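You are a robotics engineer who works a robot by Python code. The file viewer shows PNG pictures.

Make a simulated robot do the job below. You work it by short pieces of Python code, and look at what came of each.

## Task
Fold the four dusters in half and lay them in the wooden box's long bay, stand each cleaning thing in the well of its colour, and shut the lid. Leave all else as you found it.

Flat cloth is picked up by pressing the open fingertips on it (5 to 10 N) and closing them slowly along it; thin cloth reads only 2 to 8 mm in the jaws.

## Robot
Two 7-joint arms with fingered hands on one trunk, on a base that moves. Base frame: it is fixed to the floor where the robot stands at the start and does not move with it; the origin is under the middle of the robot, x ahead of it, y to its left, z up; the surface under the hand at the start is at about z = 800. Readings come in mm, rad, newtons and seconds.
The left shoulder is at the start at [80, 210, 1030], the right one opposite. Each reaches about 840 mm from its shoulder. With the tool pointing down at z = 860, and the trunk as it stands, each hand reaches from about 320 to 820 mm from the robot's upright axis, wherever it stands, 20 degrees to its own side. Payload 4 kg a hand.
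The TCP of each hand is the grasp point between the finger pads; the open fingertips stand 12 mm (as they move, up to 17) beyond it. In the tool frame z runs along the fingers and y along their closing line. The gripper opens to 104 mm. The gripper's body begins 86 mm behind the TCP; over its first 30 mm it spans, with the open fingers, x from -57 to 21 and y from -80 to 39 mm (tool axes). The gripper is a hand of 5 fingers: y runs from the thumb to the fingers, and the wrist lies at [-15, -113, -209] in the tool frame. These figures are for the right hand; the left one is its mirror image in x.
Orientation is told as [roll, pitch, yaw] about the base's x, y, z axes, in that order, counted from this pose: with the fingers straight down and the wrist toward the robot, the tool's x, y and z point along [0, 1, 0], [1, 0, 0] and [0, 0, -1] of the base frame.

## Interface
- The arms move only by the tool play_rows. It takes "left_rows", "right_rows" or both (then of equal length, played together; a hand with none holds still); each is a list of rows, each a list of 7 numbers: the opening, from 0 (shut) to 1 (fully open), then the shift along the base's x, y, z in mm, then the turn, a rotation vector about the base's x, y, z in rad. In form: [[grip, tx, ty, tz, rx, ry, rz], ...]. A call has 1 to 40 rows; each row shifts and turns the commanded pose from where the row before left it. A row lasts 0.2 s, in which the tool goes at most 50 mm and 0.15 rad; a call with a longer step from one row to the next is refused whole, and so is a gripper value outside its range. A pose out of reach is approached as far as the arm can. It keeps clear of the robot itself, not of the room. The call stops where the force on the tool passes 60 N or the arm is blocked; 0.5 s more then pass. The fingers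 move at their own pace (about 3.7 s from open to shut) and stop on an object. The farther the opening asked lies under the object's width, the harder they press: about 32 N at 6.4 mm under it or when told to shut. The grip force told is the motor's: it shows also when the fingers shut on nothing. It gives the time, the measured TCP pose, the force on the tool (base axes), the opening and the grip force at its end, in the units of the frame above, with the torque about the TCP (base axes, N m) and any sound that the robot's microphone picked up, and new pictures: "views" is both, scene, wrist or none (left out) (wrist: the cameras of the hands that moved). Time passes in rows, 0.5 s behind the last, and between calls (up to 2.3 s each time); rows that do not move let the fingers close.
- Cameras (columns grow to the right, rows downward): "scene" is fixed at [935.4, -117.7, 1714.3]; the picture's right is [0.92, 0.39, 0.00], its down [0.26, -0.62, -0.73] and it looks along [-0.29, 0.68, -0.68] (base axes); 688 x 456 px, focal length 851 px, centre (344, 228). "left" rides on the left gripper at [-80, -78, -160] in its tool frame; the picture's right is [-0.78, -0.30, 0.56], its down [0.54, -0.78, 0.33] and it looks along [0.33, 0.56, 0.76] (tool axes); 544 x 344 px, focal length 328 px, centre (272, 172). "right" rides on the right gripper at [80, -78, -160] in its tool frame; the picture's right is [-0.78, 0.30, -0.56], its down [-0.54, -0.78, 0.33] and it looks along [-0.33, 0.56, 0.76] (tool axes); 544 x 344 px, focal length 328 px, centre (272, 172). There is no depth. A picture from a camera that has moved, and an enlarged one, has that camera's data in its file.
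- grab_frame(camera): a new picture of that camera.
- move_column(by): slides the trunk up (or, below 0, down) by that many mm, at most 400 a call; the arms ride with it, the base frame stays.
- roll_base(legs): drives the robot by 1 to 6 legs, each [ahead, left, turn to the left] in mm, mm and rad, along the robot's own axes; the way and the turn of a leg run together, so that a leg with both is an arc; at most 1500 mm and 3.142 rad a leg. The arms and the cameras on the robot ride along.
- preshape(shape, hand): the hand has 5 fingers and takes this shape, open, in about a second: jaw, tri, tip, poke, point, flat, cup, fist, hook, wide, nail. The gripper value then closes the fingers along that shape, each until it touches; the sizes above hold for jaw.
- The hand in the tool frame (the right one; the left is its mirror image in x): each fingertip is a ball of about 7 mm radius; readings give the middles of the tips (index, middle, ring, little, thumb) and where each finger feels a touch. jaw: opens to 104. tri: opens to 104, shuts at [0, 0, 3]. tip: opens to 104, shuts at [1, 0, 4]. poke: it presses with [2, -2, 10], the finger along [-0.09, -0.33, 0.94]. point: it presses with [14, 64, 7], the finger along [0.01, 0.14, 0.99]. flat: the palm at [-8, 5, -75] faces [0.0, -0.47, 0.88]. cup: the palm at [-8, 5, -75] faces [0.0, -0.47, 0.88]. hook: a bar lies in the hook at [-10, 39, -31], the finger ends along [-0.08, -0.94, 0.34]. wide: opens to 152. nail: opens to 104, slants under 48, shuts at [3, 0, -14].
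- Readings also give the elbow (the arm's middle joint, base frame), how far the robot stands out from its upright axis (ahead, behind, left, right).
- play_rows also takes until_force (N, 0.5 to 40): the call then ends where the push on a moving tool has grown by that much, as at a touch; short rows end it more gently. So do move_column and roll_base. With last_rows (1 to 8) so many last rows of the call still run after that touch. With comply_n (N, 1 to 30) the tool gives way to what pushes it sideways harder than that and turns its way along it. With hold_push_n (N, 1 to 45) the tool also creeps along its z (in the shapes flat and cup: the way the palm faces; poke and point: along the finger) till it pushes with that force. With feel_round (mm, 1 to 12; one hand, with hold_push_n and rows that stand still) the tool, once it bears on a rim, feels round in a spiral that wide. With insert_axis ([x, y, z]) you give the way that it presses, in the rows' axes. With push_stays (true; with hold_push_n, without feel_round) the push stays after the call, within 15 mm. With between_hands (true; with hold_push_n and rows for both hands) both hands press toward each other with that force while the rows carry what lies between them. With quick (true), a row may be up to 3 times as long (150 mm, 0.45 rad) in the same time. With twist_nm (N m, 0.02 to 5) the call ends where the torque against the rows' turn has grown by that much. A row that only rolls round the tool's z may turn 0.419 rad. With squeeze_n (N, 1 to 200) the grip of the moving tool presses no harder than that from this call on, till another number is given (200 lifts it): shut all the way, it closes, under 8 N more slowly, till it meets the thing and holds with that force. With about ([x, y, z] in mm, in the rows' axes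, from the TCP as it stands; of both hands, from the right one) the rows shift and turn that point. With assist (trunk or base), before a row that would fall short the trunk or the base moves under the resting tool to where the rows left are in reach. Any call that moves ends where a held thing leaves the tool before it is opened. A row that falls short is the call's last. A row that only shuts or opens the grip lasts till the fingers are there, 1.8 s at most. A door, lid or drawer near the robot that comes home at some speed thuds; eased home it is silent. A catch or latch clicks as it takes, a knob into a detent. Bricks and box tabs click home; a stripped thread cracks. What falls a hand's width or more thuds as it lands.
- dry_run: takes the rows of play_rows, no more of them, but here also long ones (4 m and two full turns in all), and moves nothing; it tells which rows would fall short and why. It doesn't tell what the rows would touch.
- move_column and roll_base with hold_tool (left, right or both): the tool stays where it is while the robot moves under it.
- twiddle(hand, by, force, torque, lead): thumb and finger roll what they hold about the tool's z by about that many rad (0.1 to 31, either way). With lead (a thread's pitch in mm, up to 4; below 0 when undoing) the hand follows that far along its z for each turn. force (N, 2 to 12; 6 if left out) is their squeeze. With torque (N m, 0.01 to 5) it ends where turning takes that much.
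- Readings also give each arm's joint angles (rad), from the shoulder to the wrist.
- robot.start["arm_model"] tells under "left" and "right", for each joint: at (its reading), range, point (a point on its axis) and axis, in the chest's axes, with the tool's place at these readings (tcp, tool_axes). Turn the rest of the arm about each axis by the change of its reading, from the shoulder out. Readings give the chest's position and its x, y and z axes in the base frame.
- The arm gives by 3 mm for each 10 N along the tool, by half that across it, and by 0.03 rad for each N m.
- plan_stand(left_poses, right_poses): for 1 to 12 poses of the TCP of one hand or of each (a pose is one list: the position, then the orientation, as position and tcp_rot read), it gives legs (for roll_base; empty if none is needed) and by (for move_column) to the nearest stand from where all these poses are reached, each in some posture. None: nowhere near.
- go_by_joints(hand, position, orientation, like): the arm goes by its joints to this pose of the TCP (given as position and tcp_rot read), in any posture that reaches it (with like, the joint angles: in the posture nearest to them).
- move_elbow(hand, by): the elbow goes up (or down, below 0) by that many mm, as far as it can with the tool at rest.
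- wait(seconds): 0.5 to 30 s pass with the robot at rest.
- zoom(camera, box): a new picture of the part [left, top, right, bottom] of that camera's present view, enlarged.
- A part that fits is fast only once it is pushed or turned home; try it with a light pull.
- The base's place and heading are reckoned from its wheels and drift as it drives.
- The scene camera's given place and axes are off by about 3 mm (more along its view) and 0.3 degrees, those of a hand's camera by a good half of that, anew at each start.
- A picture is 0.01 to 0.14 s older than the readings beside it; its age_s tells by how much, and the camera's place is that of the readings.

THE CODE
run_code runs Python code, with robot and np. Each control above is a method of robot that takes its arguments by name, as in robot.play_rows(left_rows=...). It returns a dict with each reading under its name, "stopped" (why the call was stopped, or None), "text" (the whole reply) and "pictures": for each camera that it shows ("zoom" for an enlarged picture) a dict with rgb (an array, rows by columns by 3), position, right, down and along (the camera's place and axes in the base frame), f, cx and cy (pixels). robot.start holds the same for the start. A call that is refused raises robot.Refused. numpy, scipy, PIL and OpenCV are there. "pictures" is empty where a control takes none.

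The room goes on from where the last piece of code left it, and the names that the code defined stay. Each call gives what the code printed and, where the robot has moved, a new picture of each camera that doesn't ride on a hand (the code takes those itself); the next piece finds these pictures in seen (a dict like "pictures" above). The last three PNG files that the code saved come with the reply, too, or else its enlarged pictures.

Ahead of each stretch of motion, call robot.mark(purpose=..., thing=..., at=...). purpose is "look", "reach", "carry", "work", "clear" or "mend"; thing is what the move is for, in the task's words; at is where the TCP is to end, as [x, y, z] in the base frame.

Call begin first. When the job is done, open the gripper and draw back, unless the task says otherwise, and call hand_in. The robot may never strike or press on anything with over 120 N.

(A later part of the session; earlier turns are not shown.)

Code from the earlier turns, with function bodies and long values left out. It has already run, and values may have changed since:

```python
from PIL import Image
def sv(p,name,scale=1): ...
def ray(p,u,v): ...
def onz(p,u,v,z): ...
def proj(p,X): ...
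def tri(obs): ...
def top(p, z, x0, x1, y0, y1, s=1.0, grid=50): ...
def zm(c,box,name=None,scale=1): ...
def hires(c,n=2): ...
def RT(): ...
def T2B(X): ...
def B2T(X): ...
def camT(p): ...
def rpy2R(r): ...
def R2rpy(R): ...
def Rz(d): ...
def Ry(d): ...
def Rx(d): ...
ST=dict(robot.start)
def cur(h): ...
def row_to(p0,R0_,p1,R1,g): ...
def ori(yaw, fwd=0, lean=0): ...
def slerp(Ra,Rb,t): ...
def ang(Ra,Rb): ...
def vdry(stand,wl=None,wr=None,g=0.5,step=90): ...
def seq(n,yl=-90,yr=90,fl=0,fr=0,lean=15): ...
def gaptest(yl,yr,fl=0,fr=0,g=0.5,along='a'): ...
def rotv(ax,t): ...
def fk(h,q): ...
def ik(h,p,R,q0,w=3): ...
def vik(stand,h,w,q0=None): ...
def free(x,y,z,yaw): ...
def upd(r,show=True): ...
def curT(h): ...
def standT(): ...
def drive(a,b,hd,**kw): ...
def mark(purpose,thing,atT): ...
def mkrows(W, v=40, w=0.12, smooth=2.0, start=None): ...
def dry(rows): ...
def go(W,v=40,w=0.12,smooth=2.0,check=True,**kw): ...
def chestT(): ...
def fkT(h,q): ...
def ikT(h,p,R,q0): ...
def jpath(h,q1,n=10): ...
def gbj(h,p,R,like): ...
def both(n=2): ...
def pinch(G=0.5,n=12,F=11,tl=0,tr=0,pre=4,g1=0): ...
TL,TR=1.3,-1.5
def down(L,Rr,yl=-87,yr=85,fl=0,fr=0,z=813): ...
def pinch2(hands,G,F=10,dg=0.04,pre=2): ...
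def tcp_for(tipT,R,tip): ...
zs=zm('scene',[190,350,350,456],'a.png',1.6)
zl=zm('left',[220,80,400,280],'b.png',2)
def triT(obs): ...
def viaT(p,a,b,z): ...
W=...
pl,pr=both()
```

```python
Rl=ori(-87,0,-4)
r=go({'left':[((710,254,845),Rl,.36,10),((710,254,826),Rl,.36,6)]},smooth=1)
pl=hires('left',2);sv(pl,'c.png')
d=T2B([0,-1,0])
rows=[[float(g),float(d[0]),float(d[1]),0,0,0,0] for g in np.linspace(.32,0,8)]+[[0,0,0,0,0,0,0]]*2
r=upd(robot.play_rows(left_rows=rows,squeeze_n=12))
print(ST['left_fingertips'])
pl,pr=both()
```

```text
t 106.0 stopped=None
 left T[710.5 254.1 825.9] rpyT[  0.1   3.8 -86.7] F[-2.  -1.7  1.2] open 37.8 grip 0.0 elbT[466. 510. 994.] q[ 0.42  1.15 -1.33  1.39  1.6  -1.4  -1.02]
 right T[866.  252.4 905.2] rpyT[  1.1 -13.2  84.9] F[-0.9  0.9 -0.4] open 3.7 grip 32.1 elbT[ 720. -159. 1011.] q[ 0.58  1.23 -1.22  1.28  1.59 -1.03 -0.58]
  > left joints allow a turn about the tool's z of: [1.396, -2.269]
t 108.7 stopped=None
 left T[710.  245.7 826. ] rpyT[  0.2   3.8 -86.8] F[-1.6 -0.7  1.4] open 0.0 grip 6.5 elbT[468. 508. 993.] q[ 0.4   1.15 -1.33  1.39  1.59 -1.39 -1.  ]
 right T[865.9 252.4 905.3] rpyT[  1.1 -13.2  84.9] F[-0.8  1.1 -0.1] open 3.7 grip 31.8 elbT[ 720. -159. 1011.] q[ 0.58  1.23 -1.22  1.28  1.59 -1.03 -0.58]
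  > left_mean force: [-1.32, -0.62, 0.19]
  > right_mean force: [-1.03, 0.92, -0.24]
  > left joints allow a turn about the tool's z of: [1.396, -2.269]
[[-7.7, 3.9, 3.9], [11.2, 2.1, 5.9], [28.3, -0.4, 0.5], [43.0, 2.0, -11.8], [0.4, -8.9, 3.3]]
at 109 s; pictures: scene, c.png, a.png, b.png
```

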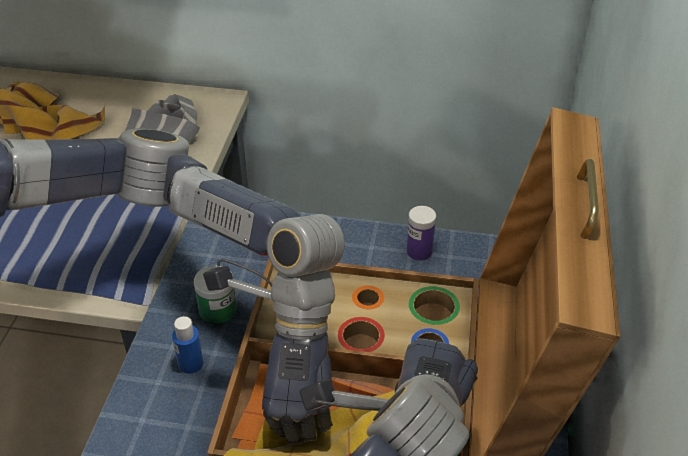

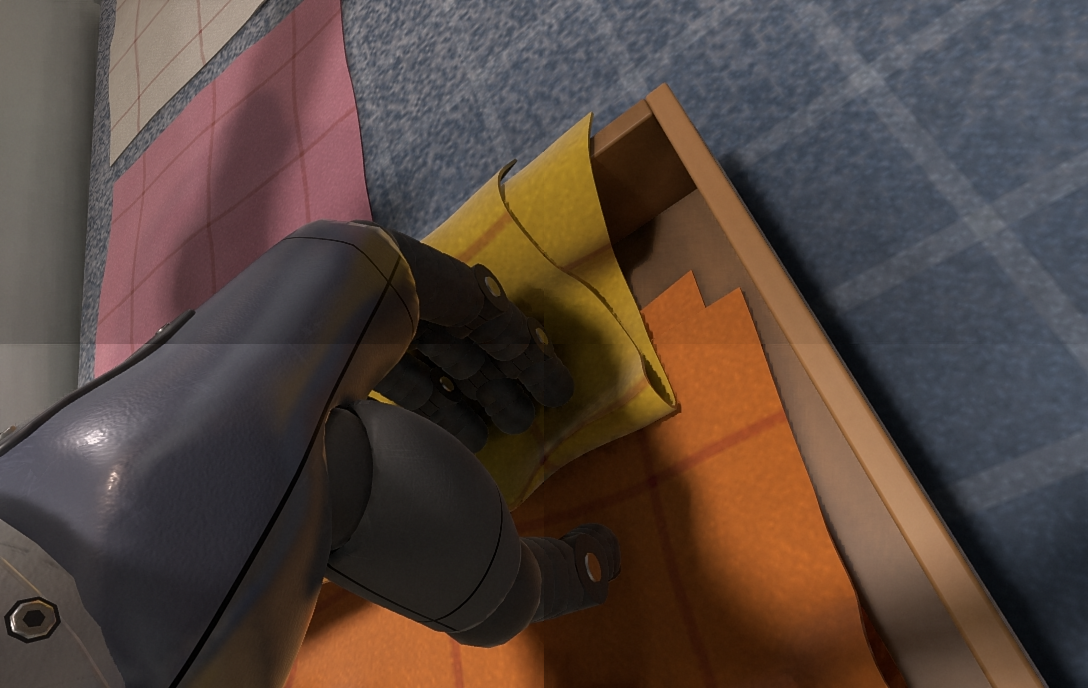

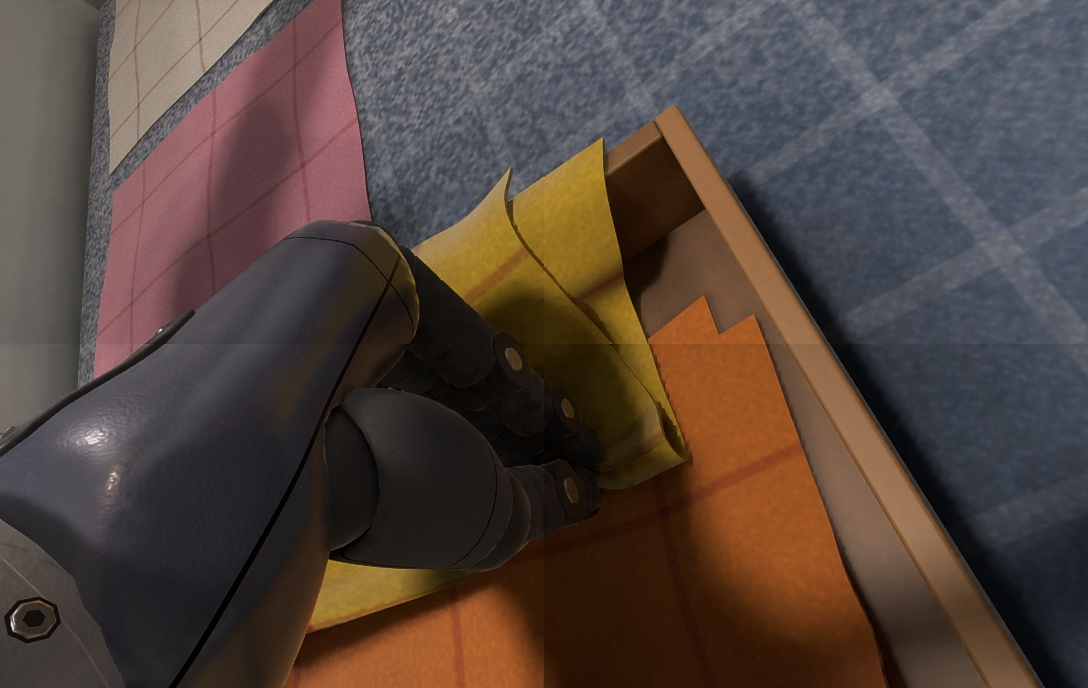

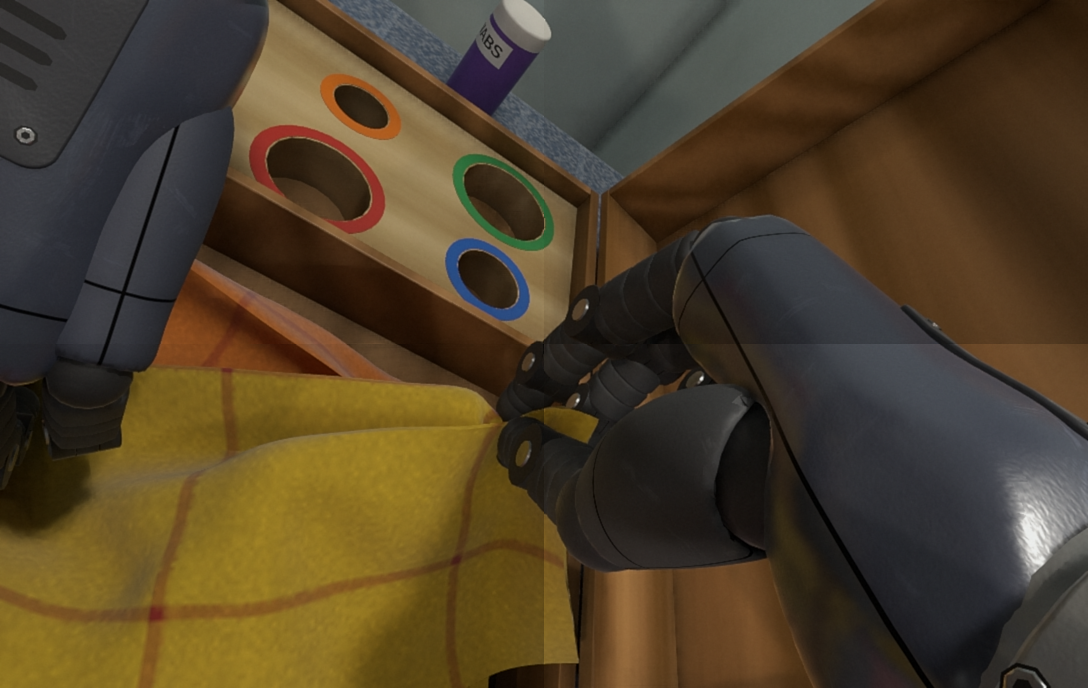

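```python
zm('left',[240,160,380,290],'c.png',2)
r=go({'left':[((708,252,846),Rl,0,6)]},smooth=1)
print(ST['left_fingertips'])
pl,pr=both()
```

```text
t 110.5 stopped=None
 left T[708.2 252.  845.8] rpyT[  0.2   3.8 -86.8] F[-1.  -0.2 -0.7] open 0.0 grip 11.7 elbT[ 468.  513. 1000.] q[ 0.41  1.18 -1.3   1.41  1.61 -1.43 -0.99]
 right T[866.  252.4 905.3] rpyT[  1.1 -13.2  84.9] F[-0.8  1.1 -0.2] open 3.7 grip 32.2 elbT[ 720. -159. 1011.] q[ 0.58  1.23 -1.22  1.28  1.59 -1.03 -0.58]
  > left joints allow a turn about the tool's z of: [2.094, -3.665]
[[-5.5, 1.3, 4.4], [11.5, 0.0, 4.0], [28.3, -1.1, 0.5], [43.0, 2.0, -11.8], [1.6, -7.8, 4.5]]
at 110 s; pictures: scene, c.png, a.png, b.png
```

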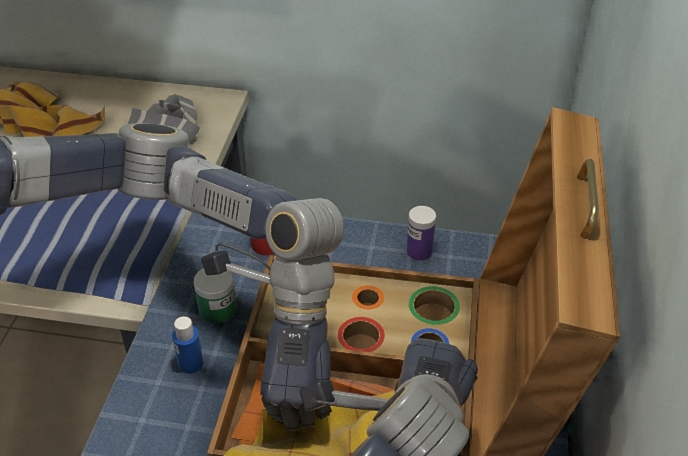

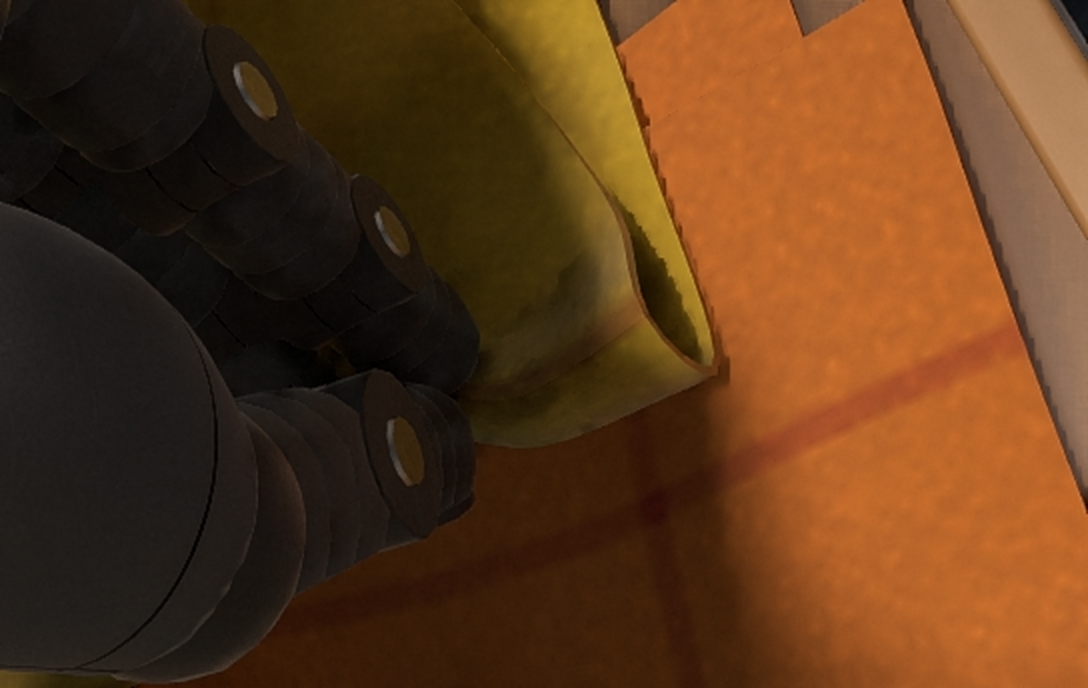

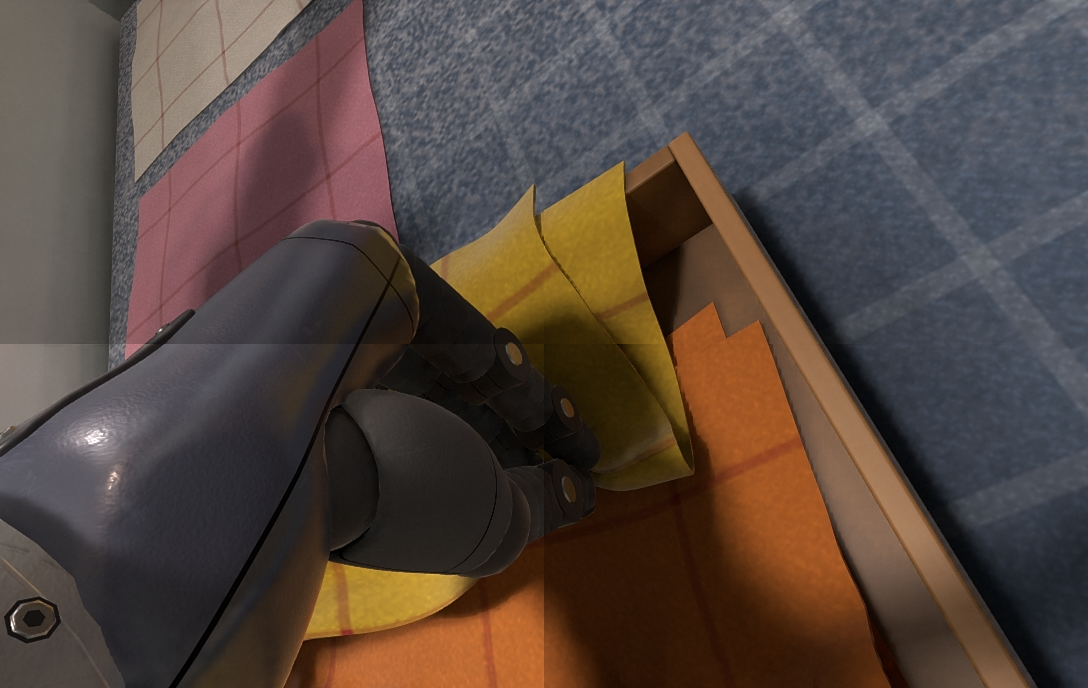

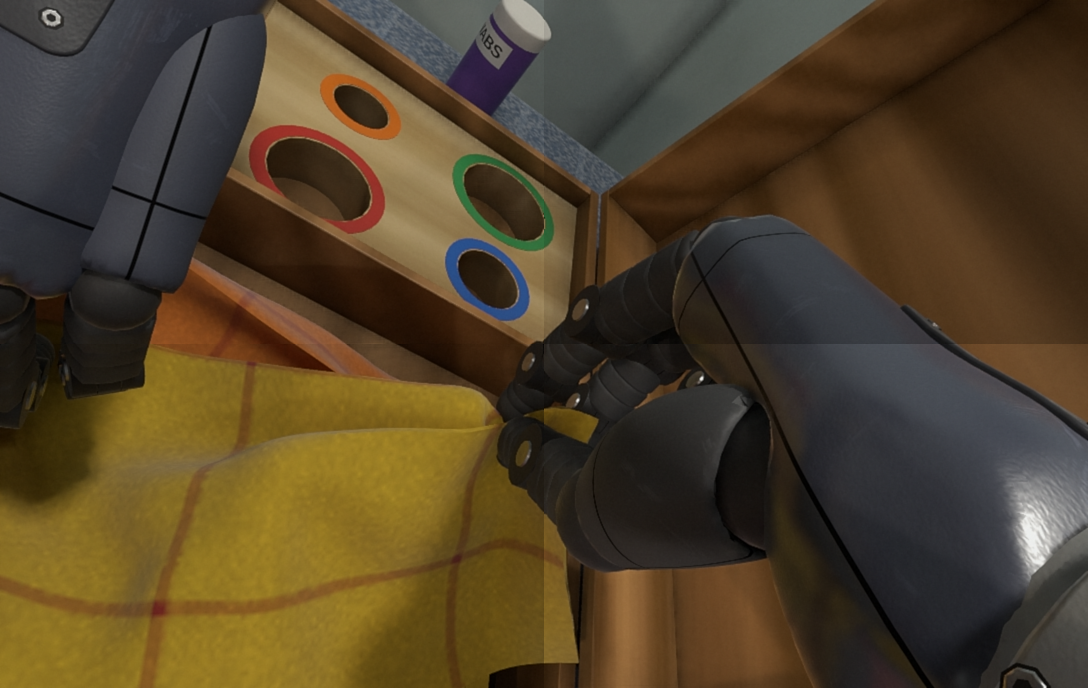

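```python
mark('carry','yellow duster',(861,309,835))
W={'right':[((864,262,868),ori(85,0,-16),0,10),((862,292,848),ori(85,0,-20),0,9),((861,309,836),ori(85,0,-20),0,8)],
   'left':[((698,268,848),ori(-87,0,-10),0),((695,300,842),ori(-87,0,-16),0),((694,322,833),ori(-87,0,-20),0)]}
r=go(W)
print(ST['left_fingertips'],ST['right_fingertips'])
pl,pr=both()
```

```text
t 113.5 stopped=None
 left T[694.1 322.2 833.1] rpyT[  0.8  20.2 -87.1] F[-0.9 -1.1 -0.9] open 0.0 grip 11.7 elbT[ 461.  531. 1027.] q[ 0.48  1.27 -1.41  1.47  1.48 -1.52 -0.96]
 right T[860.6 309.2 835.7] rpyT[  1.8 -19.7  84.8] F[0.  1.4 0.8] open 3.7 grip 31.8 elbT[ 703. -123.  964.] q[ 0.45  1.05 -1.21  1.14  1.59 -0.83 -0.76]
  > left joints allow a turn about the tool's z of: [2.269, -2.094]
  > right joints allow a turn about the tool's z of: [3.142, -1.047]
[[-5.5, 1.3, 4.4], [12.6, -0.5, 5.0], [28.3, -1.1, 0.5], [43.0, 2.0, -11.8], [1.4, -7.3, 4.2]] [[8.7, 15.3, 5.4], [-9.7, 5.5, 2.1], [-27.2, 5.9, -0.3], [-43.2, 8.2, -12.8], [4.7, 4.3, -0.7]]
at 114 s; pictures: scene, a.png, b.png
```

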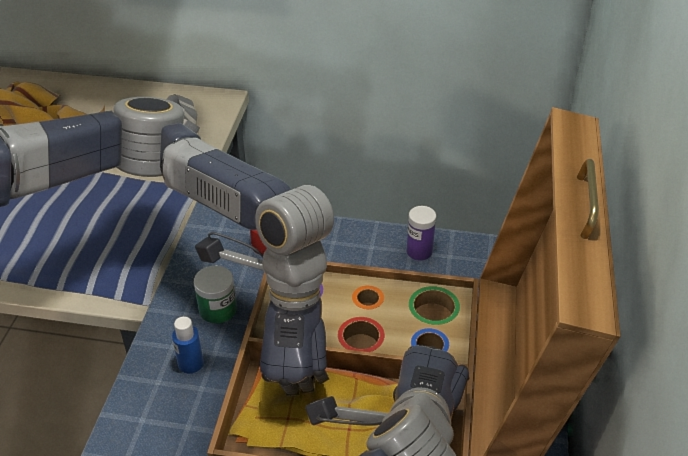

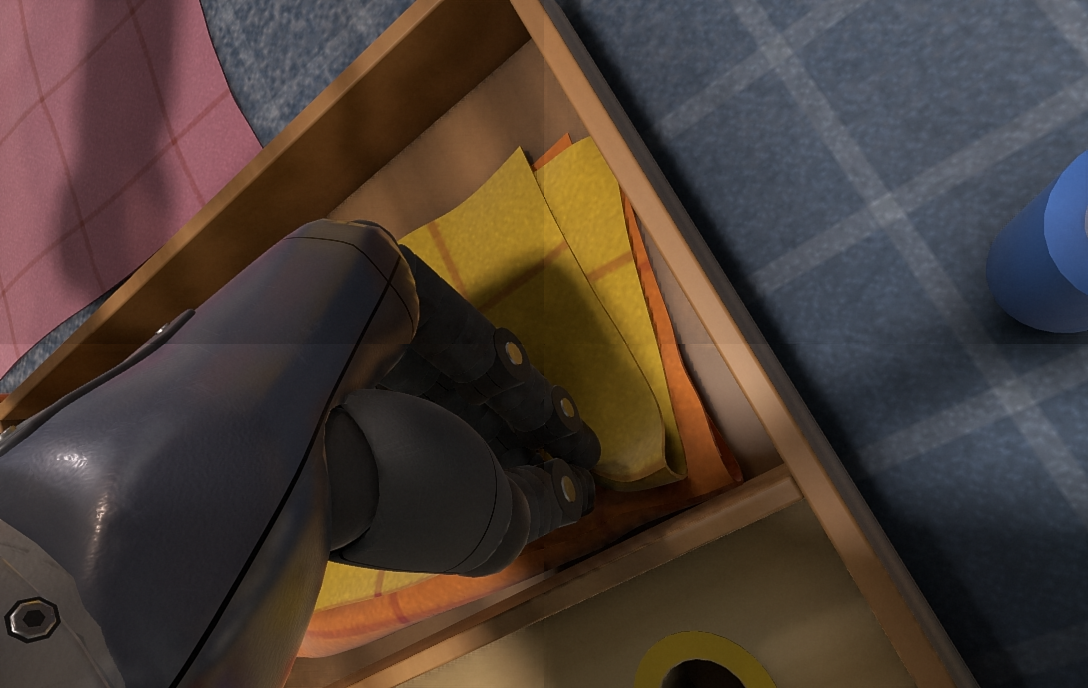

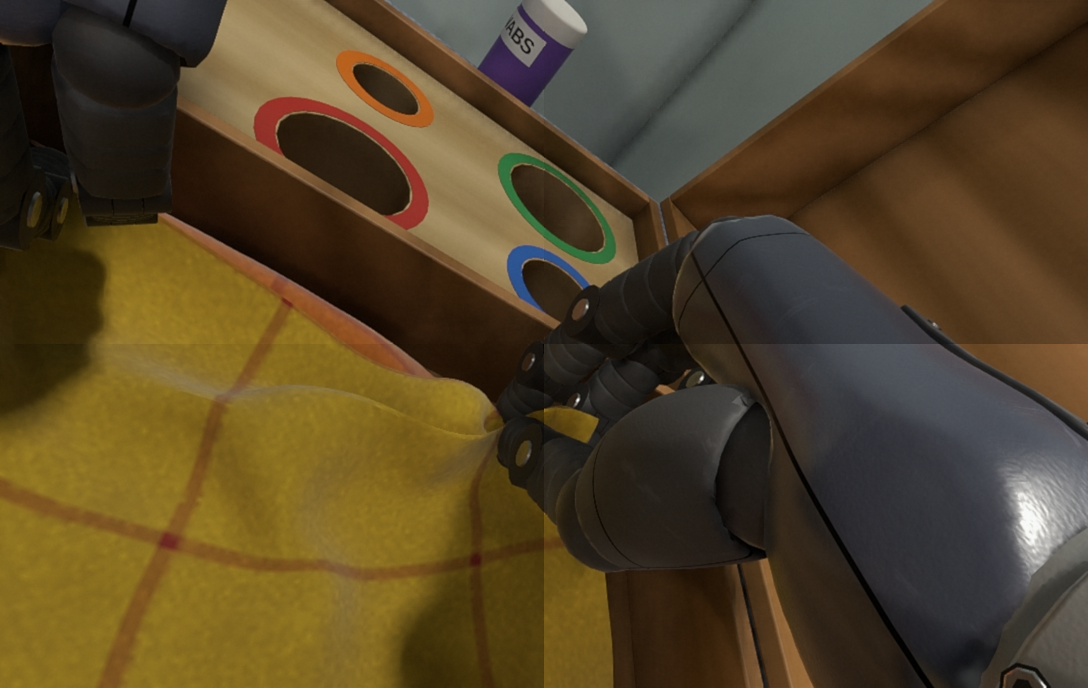

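```python
mark('clear','yellow duster',(850,270,935))
W={'right':[((861,304,846),ori(85,0,-10),.3,2.0),((861,318,872),ori(85,0,0),.35,8),((850,270,935),ori(85),.56,25)],
   'left':[((694,314,842),ori(-87,0,-14),.25),((694,312,872),ori(-87,0,-5),.35),((680,270,935),ori(-87),.56)]}
r=go(W,smooth=1.5)
pl,pr=both()
Image.fromarray(np.hstack([top(camT(p),816,600,960,150,400,2) for p in(pl,pr,hires('scene',2))])).save('c.png')
```

```text
t 117.0 stopped=None
 left T[680.  269.6 935. ] rpyT[  0.    0.  -86.9] F[-0.9 -1.3 -0.5] open 57.2 grip 0.1 elbT[ 454.  537. 1032.] q[ 0.51  1.3  -1.18  1.53  1.79 -1.55 -0.9 ]
 right T[850.  270.  934.9] rpyT[ 0.2  0.  85.1] F[-1.1  2.1  0.3] open 56.8 grip 0.0 elbT[ 744. -115. 1069.] q[ 0.42  1.43 -1.25  1.2   1.55 -1.21 -0.38]
  > left joints allow a turn about the tool's z of: [2.094, -3.665]
  > right joints allow a turn about the tool's z of: [2.793, -1.047]
at 117 s; pictures: scene, a.png, b.png, c.png
```

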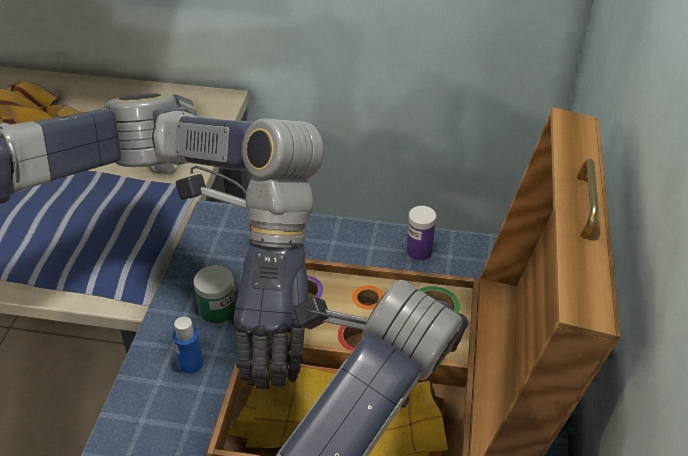

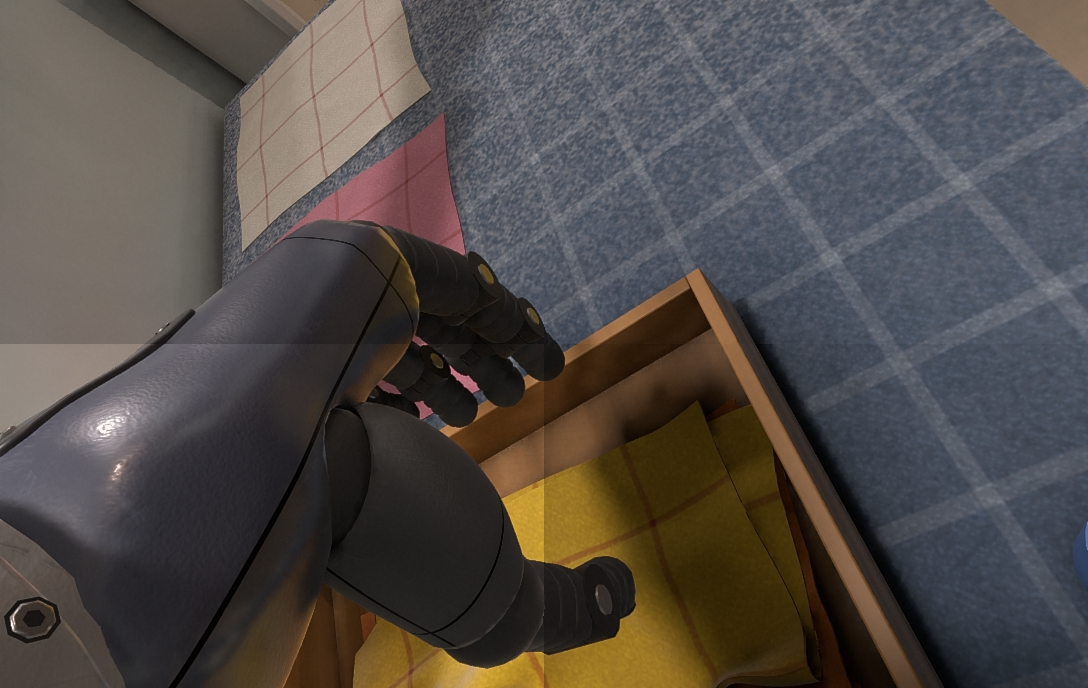

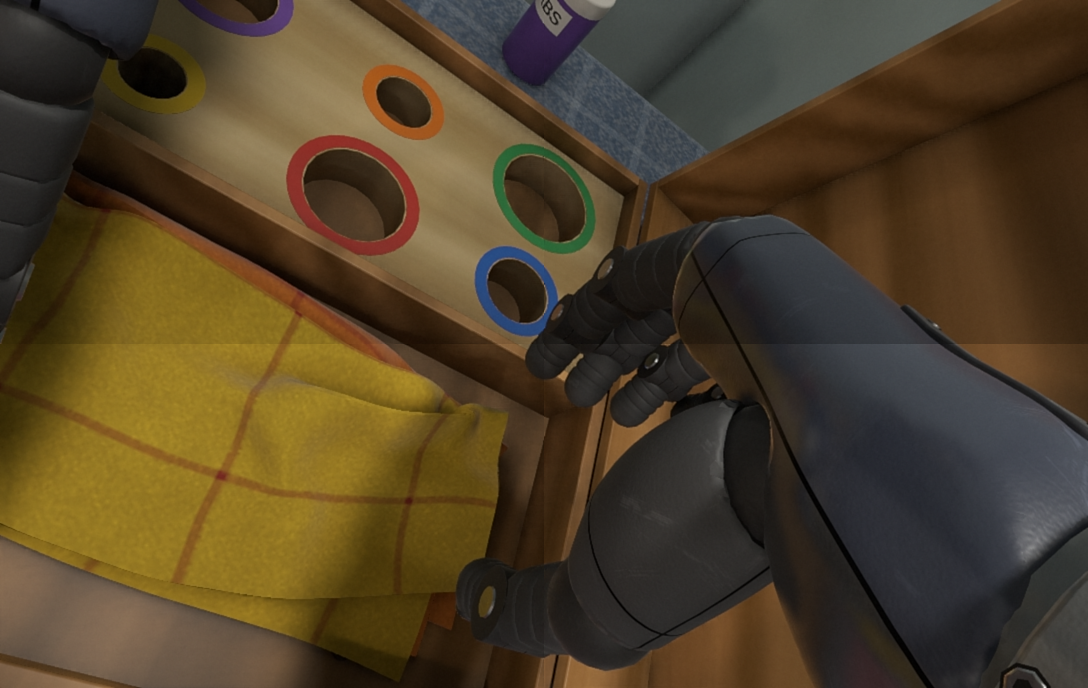

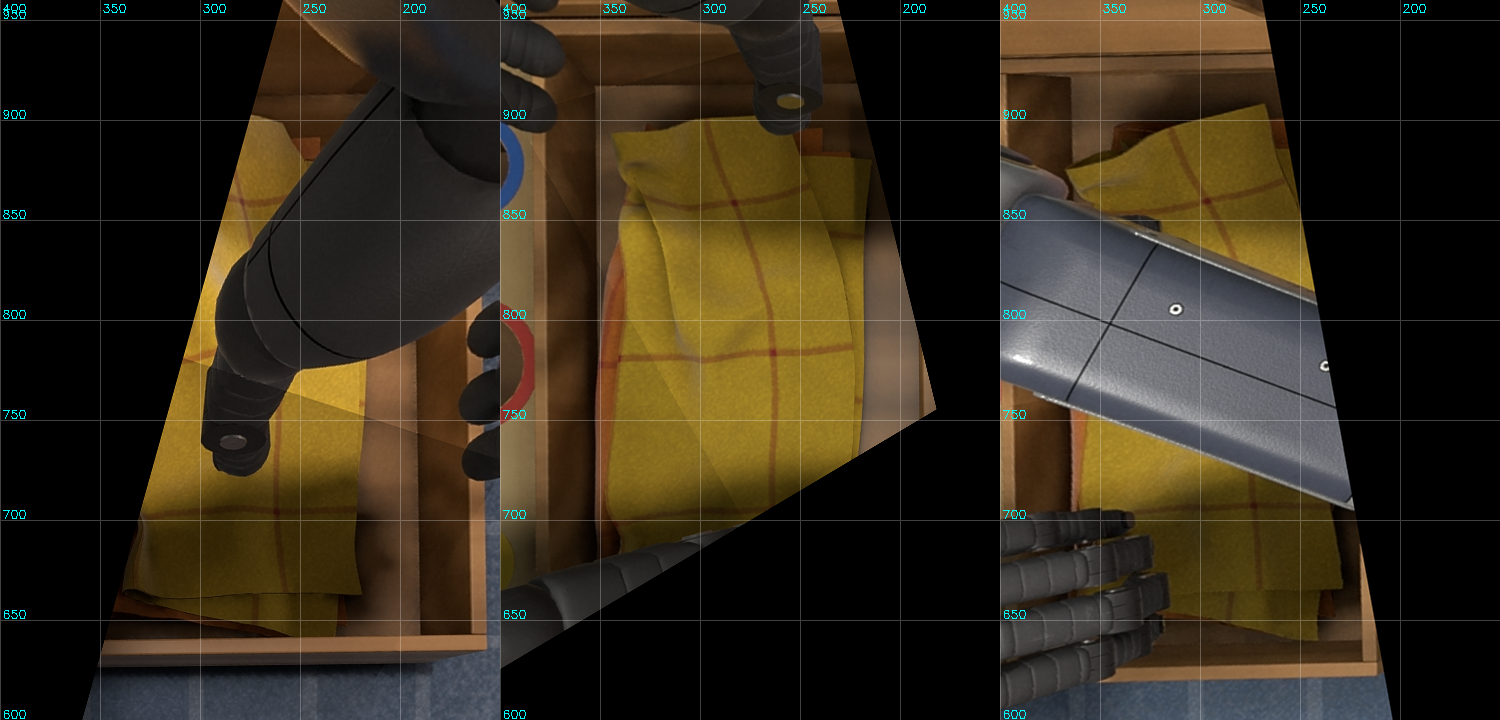

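```python
zr=zm('right',[110,170,290,344],'a.png',2);zs=zm('scene',[350,360,490,456],'b.png',1.6);zl=zm('left',[140,270,260,344],'c.png',2)
print('far cross',triT([viaT(pr,858,283,816),viaT(pl,860,279,816)]))
print('mid cross',triT([viaT(pr,784,264,816),viaT(pl,783,268,816)]))
```

```text
far cross (array([855.6, 280.8, 821.5]), array([0.8, 0.8]))
mid cross (array([785.1, 266. , 811.6]), array([1.2, 1.2]))
at 117 s; pictures: a.png, b.png, c.png
```

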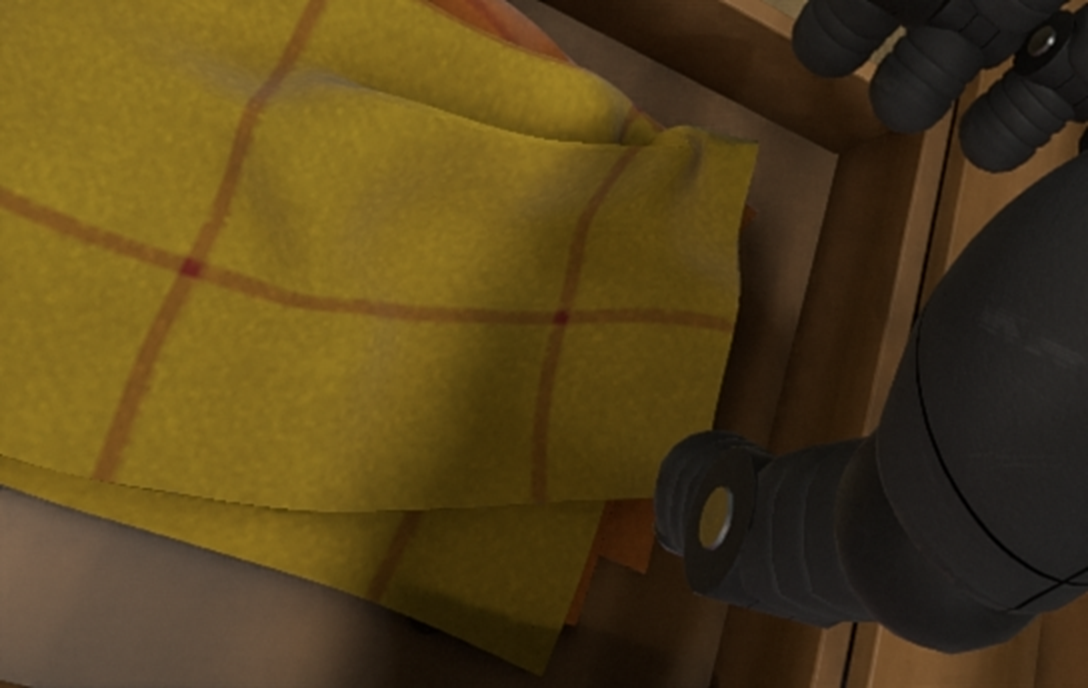

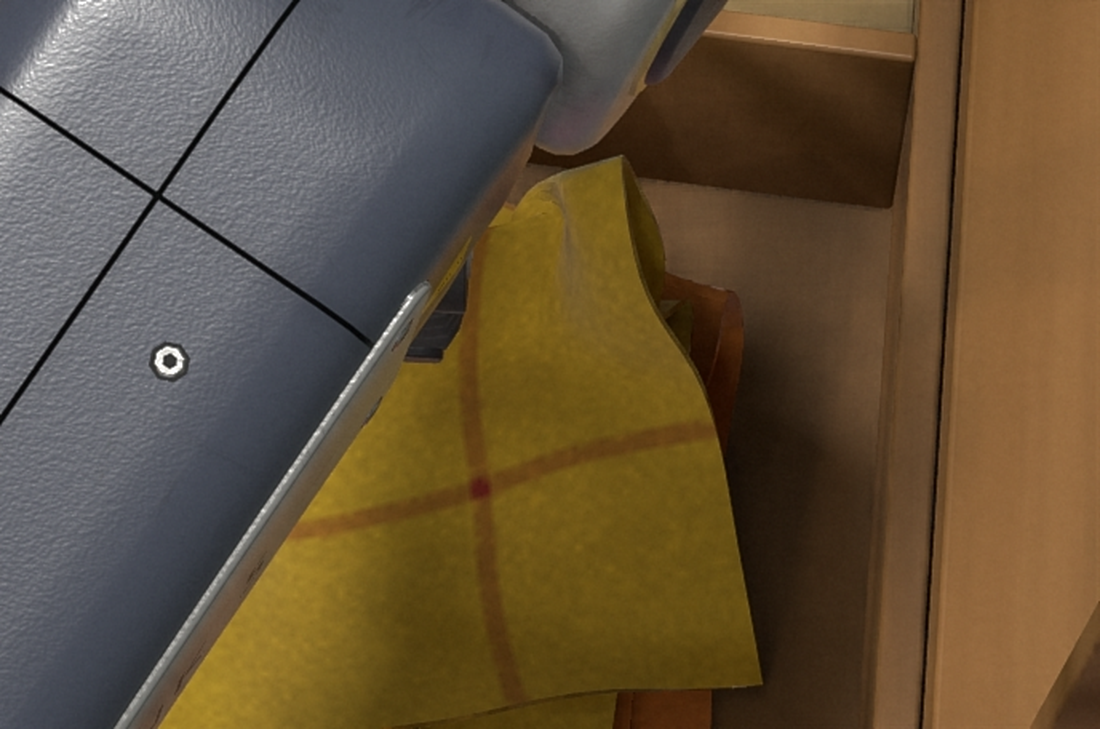

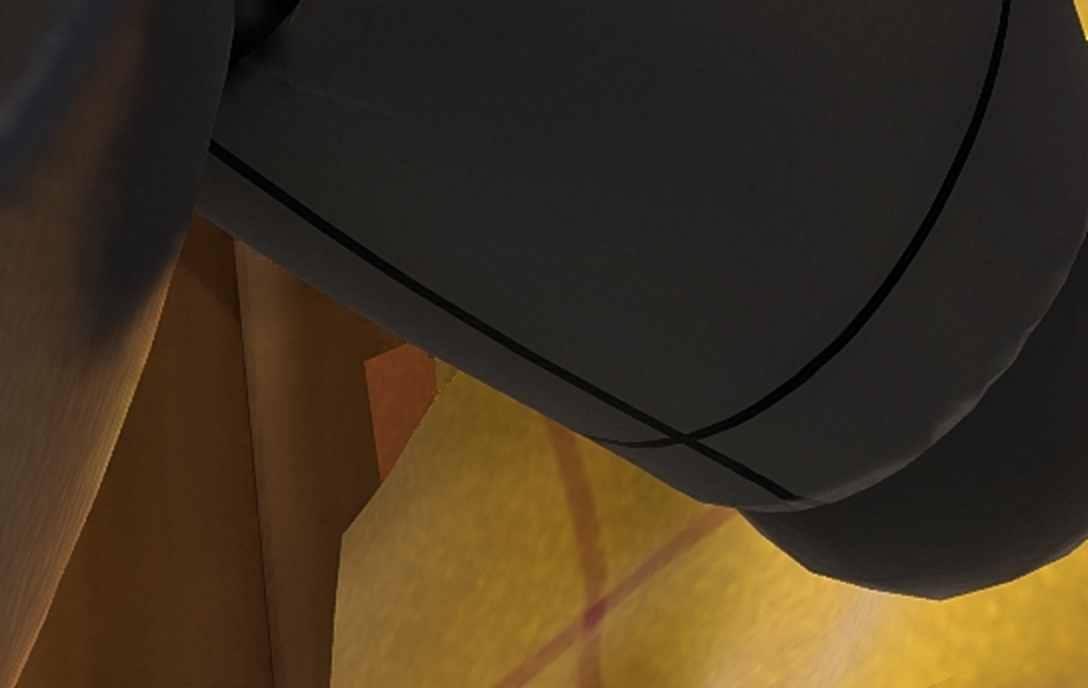

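```python
Rd=ori(85,0,-25);tip=np.array([0,-36,3])
pts=[tcp_for(p,Rd,tip) for p in[(868,266,845),(868,266,820.5),(856,232,819),(852,232,850)]]
print(np.round(pts))
mark('mend','yellow duster',pts[2])
r=go({'right':[(pts[0],Rd,.55,20),(pts[1],Rd,.55,8),(pts[2],Rd,.55,6)]},smooth=1)
pl,pr=both()
Image.fromarray(np.hstack([top(camT(p),813,600,960,150,400,2) for p in(pl,pr,hires('scene',2))])).save('c.png')
```

```text
[[871. 297. 863.]
 [871. 297. 838.]
 [859. 263. 837.]
 [855. 263. 868.]]
t 120.5 stopped=None
 left T[680.  269.5 934.8] rpyT[  0.    0.1 -87. ] F[-0.9 -1.4 -0.5] open 57.2 grip 0.1 elbT[ 455.  537. 1032.] q[ 0.51  1.3  -1.18  1.53  1.79 -1.55 -0.9 ]
 right T[859.  262.7 838. ] rpyT[  2.  -24.7  84.4] F[1.4 4.2 1.9] open 56.3 grip 0.0 elbT[ 675. -162.  936.] q[ 0.63  0.94 -1.18  1.26  1.63 -0.87 -0.88]
  > right joints allow a turn about the tool's z of: [3.84, -1.92]
at 120 s; pictures: scene, a.png, b.png, c.png
```

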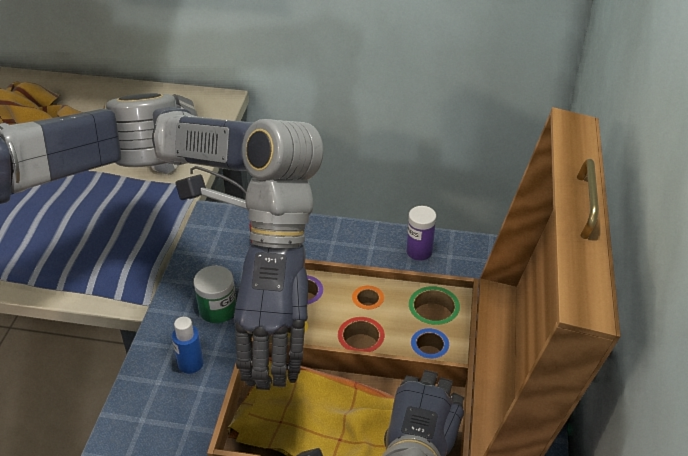

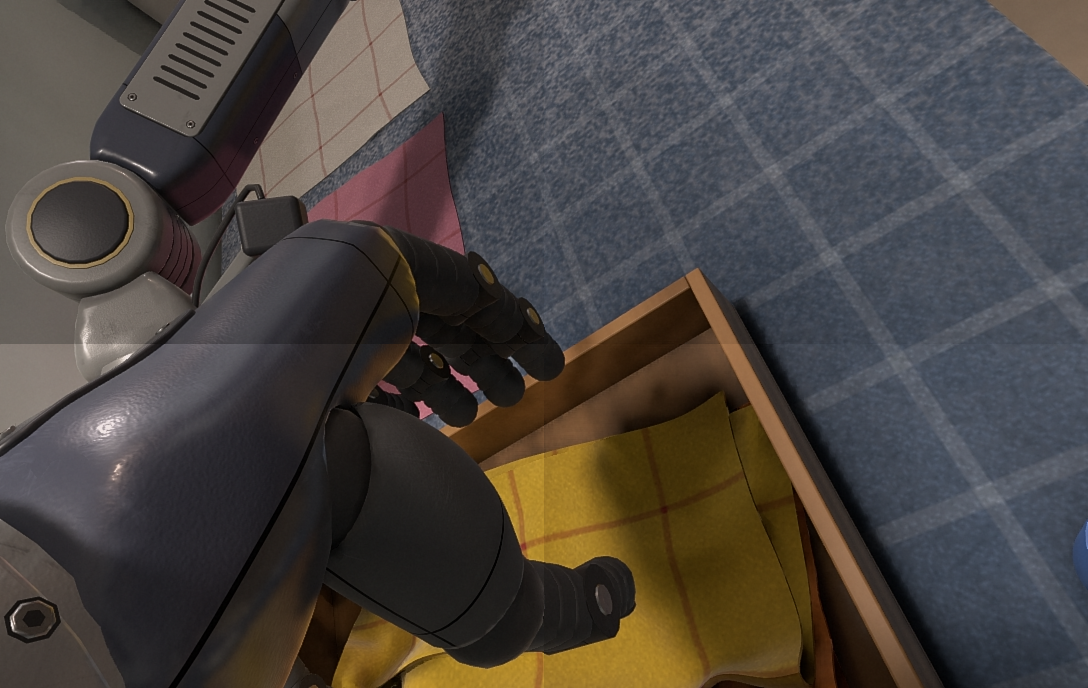

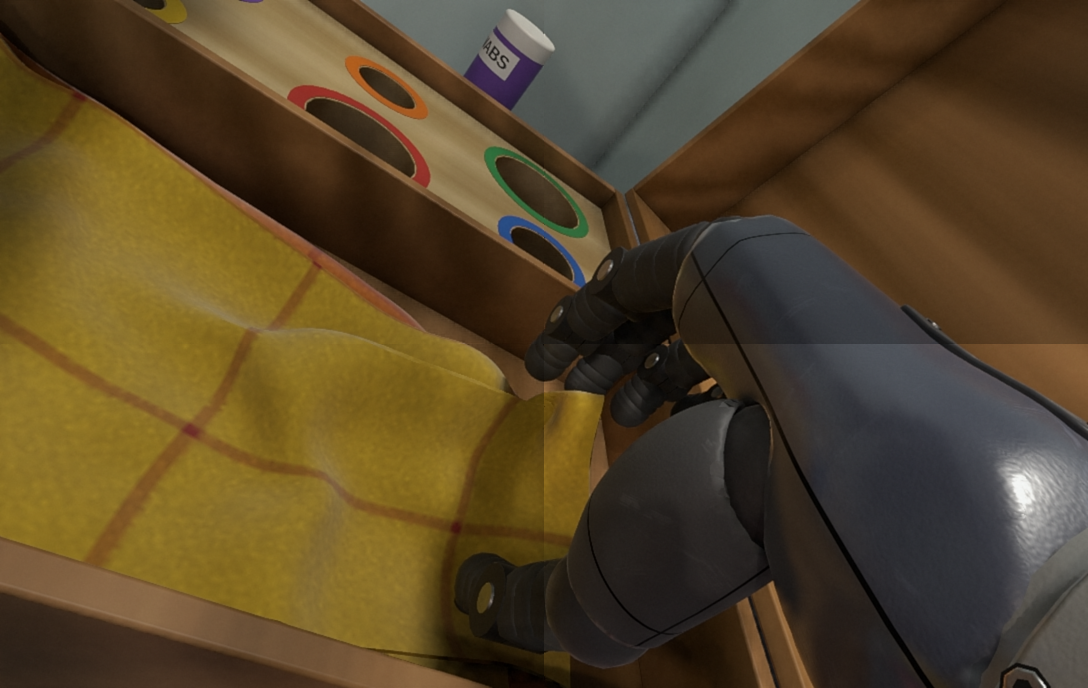

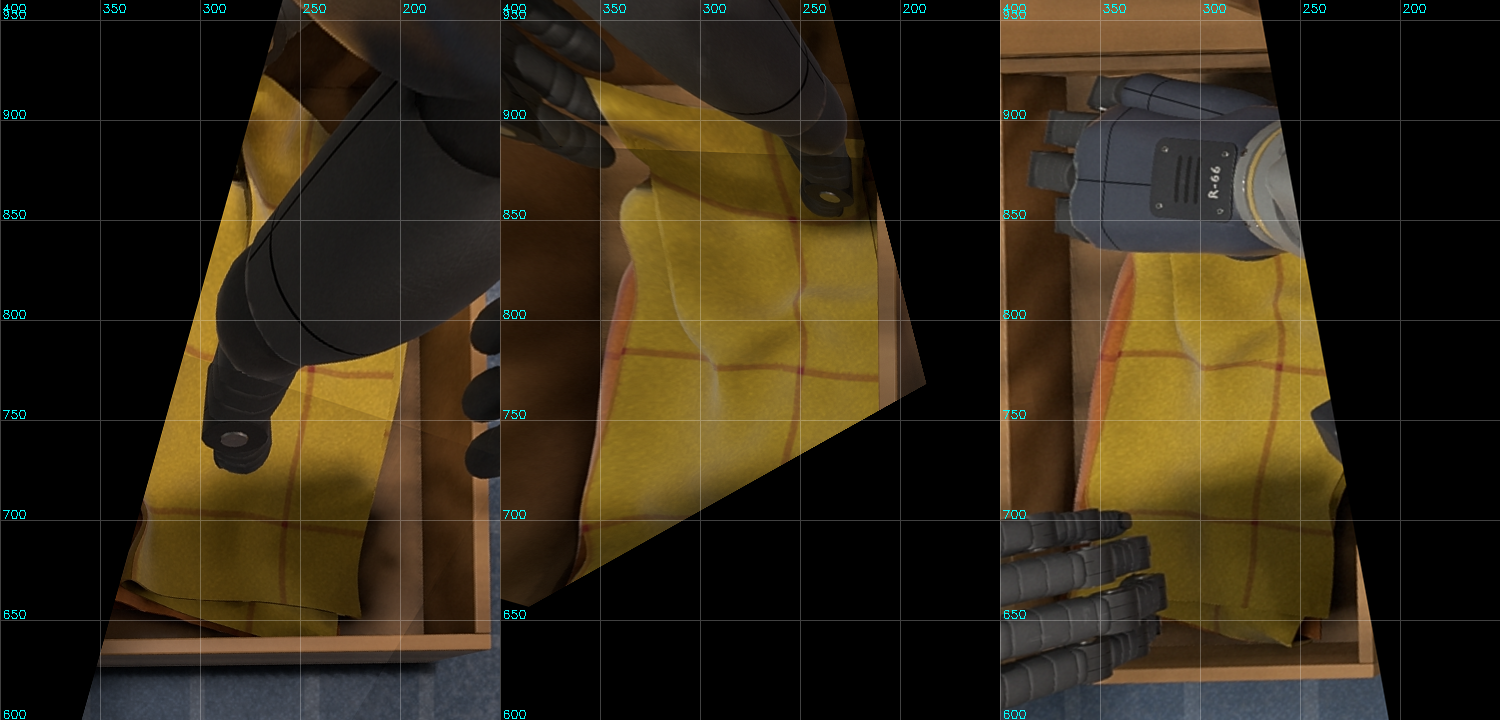

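```python
G=0.56
mark('reach','pink duster',(980,3,812))
pR,RR=curT('right');pL,RL=curT('left')
W={'right':[(pR+[-2,2,22],RR,G,12),((858,225,925),ori(85,0,-10),G,35),((875,90,935),ori(85),G),((975,10,890),ori(85,0,TR),G),((980,3,838),ori(85,0,TR),G,25)],
   'left':[(pL+[0,-3,0],RL,G),((680,220,935),ori(-87),G),((695,95,935),ori(-87),G),((798,20,890),ori(-87,0,TL),G),((805,15,838),ori(-87,0,TL),G)]}
r=go(W)
pl,pr=both()
Image.fromarray(np.hstack([top(camT(p),802,720,1070,-150,200,2) for p in(pl,pr)])).save('c.png')
zm('scene',[200,340,490,456],'a.png',1.6)
```

```text
t 124.6 stopped=None
 left T[805.5  15.3 838.1] rpyT[ -0.1  -1.4 -87.1] F[-1.2  0.9 -0.9] open 57.2 grip 0.0 elbT[ 577.  324. 1035.] q[-0.37  1.31 -1.22  0.68  1.69 -1.18 -1.01]
 right T[980.5   2.3 836.8] rpyT[ 0.2 -1.7 84.9] F[-0.6  2.4  0. ] open 57.6 grip 0.1 elbT[ 700. -220. 1022.] q[ 0.81  1.26 -1.18  0.78  1.71 -1.38 -1.24]
  > left joints allow a turn about the tool's z of: [0.349, -2.618]
  > right joints allow a turn about the tool's z of: [3.316, -0.524]
at 125 s; pictures: scene, b.png, c.png, a.png
```

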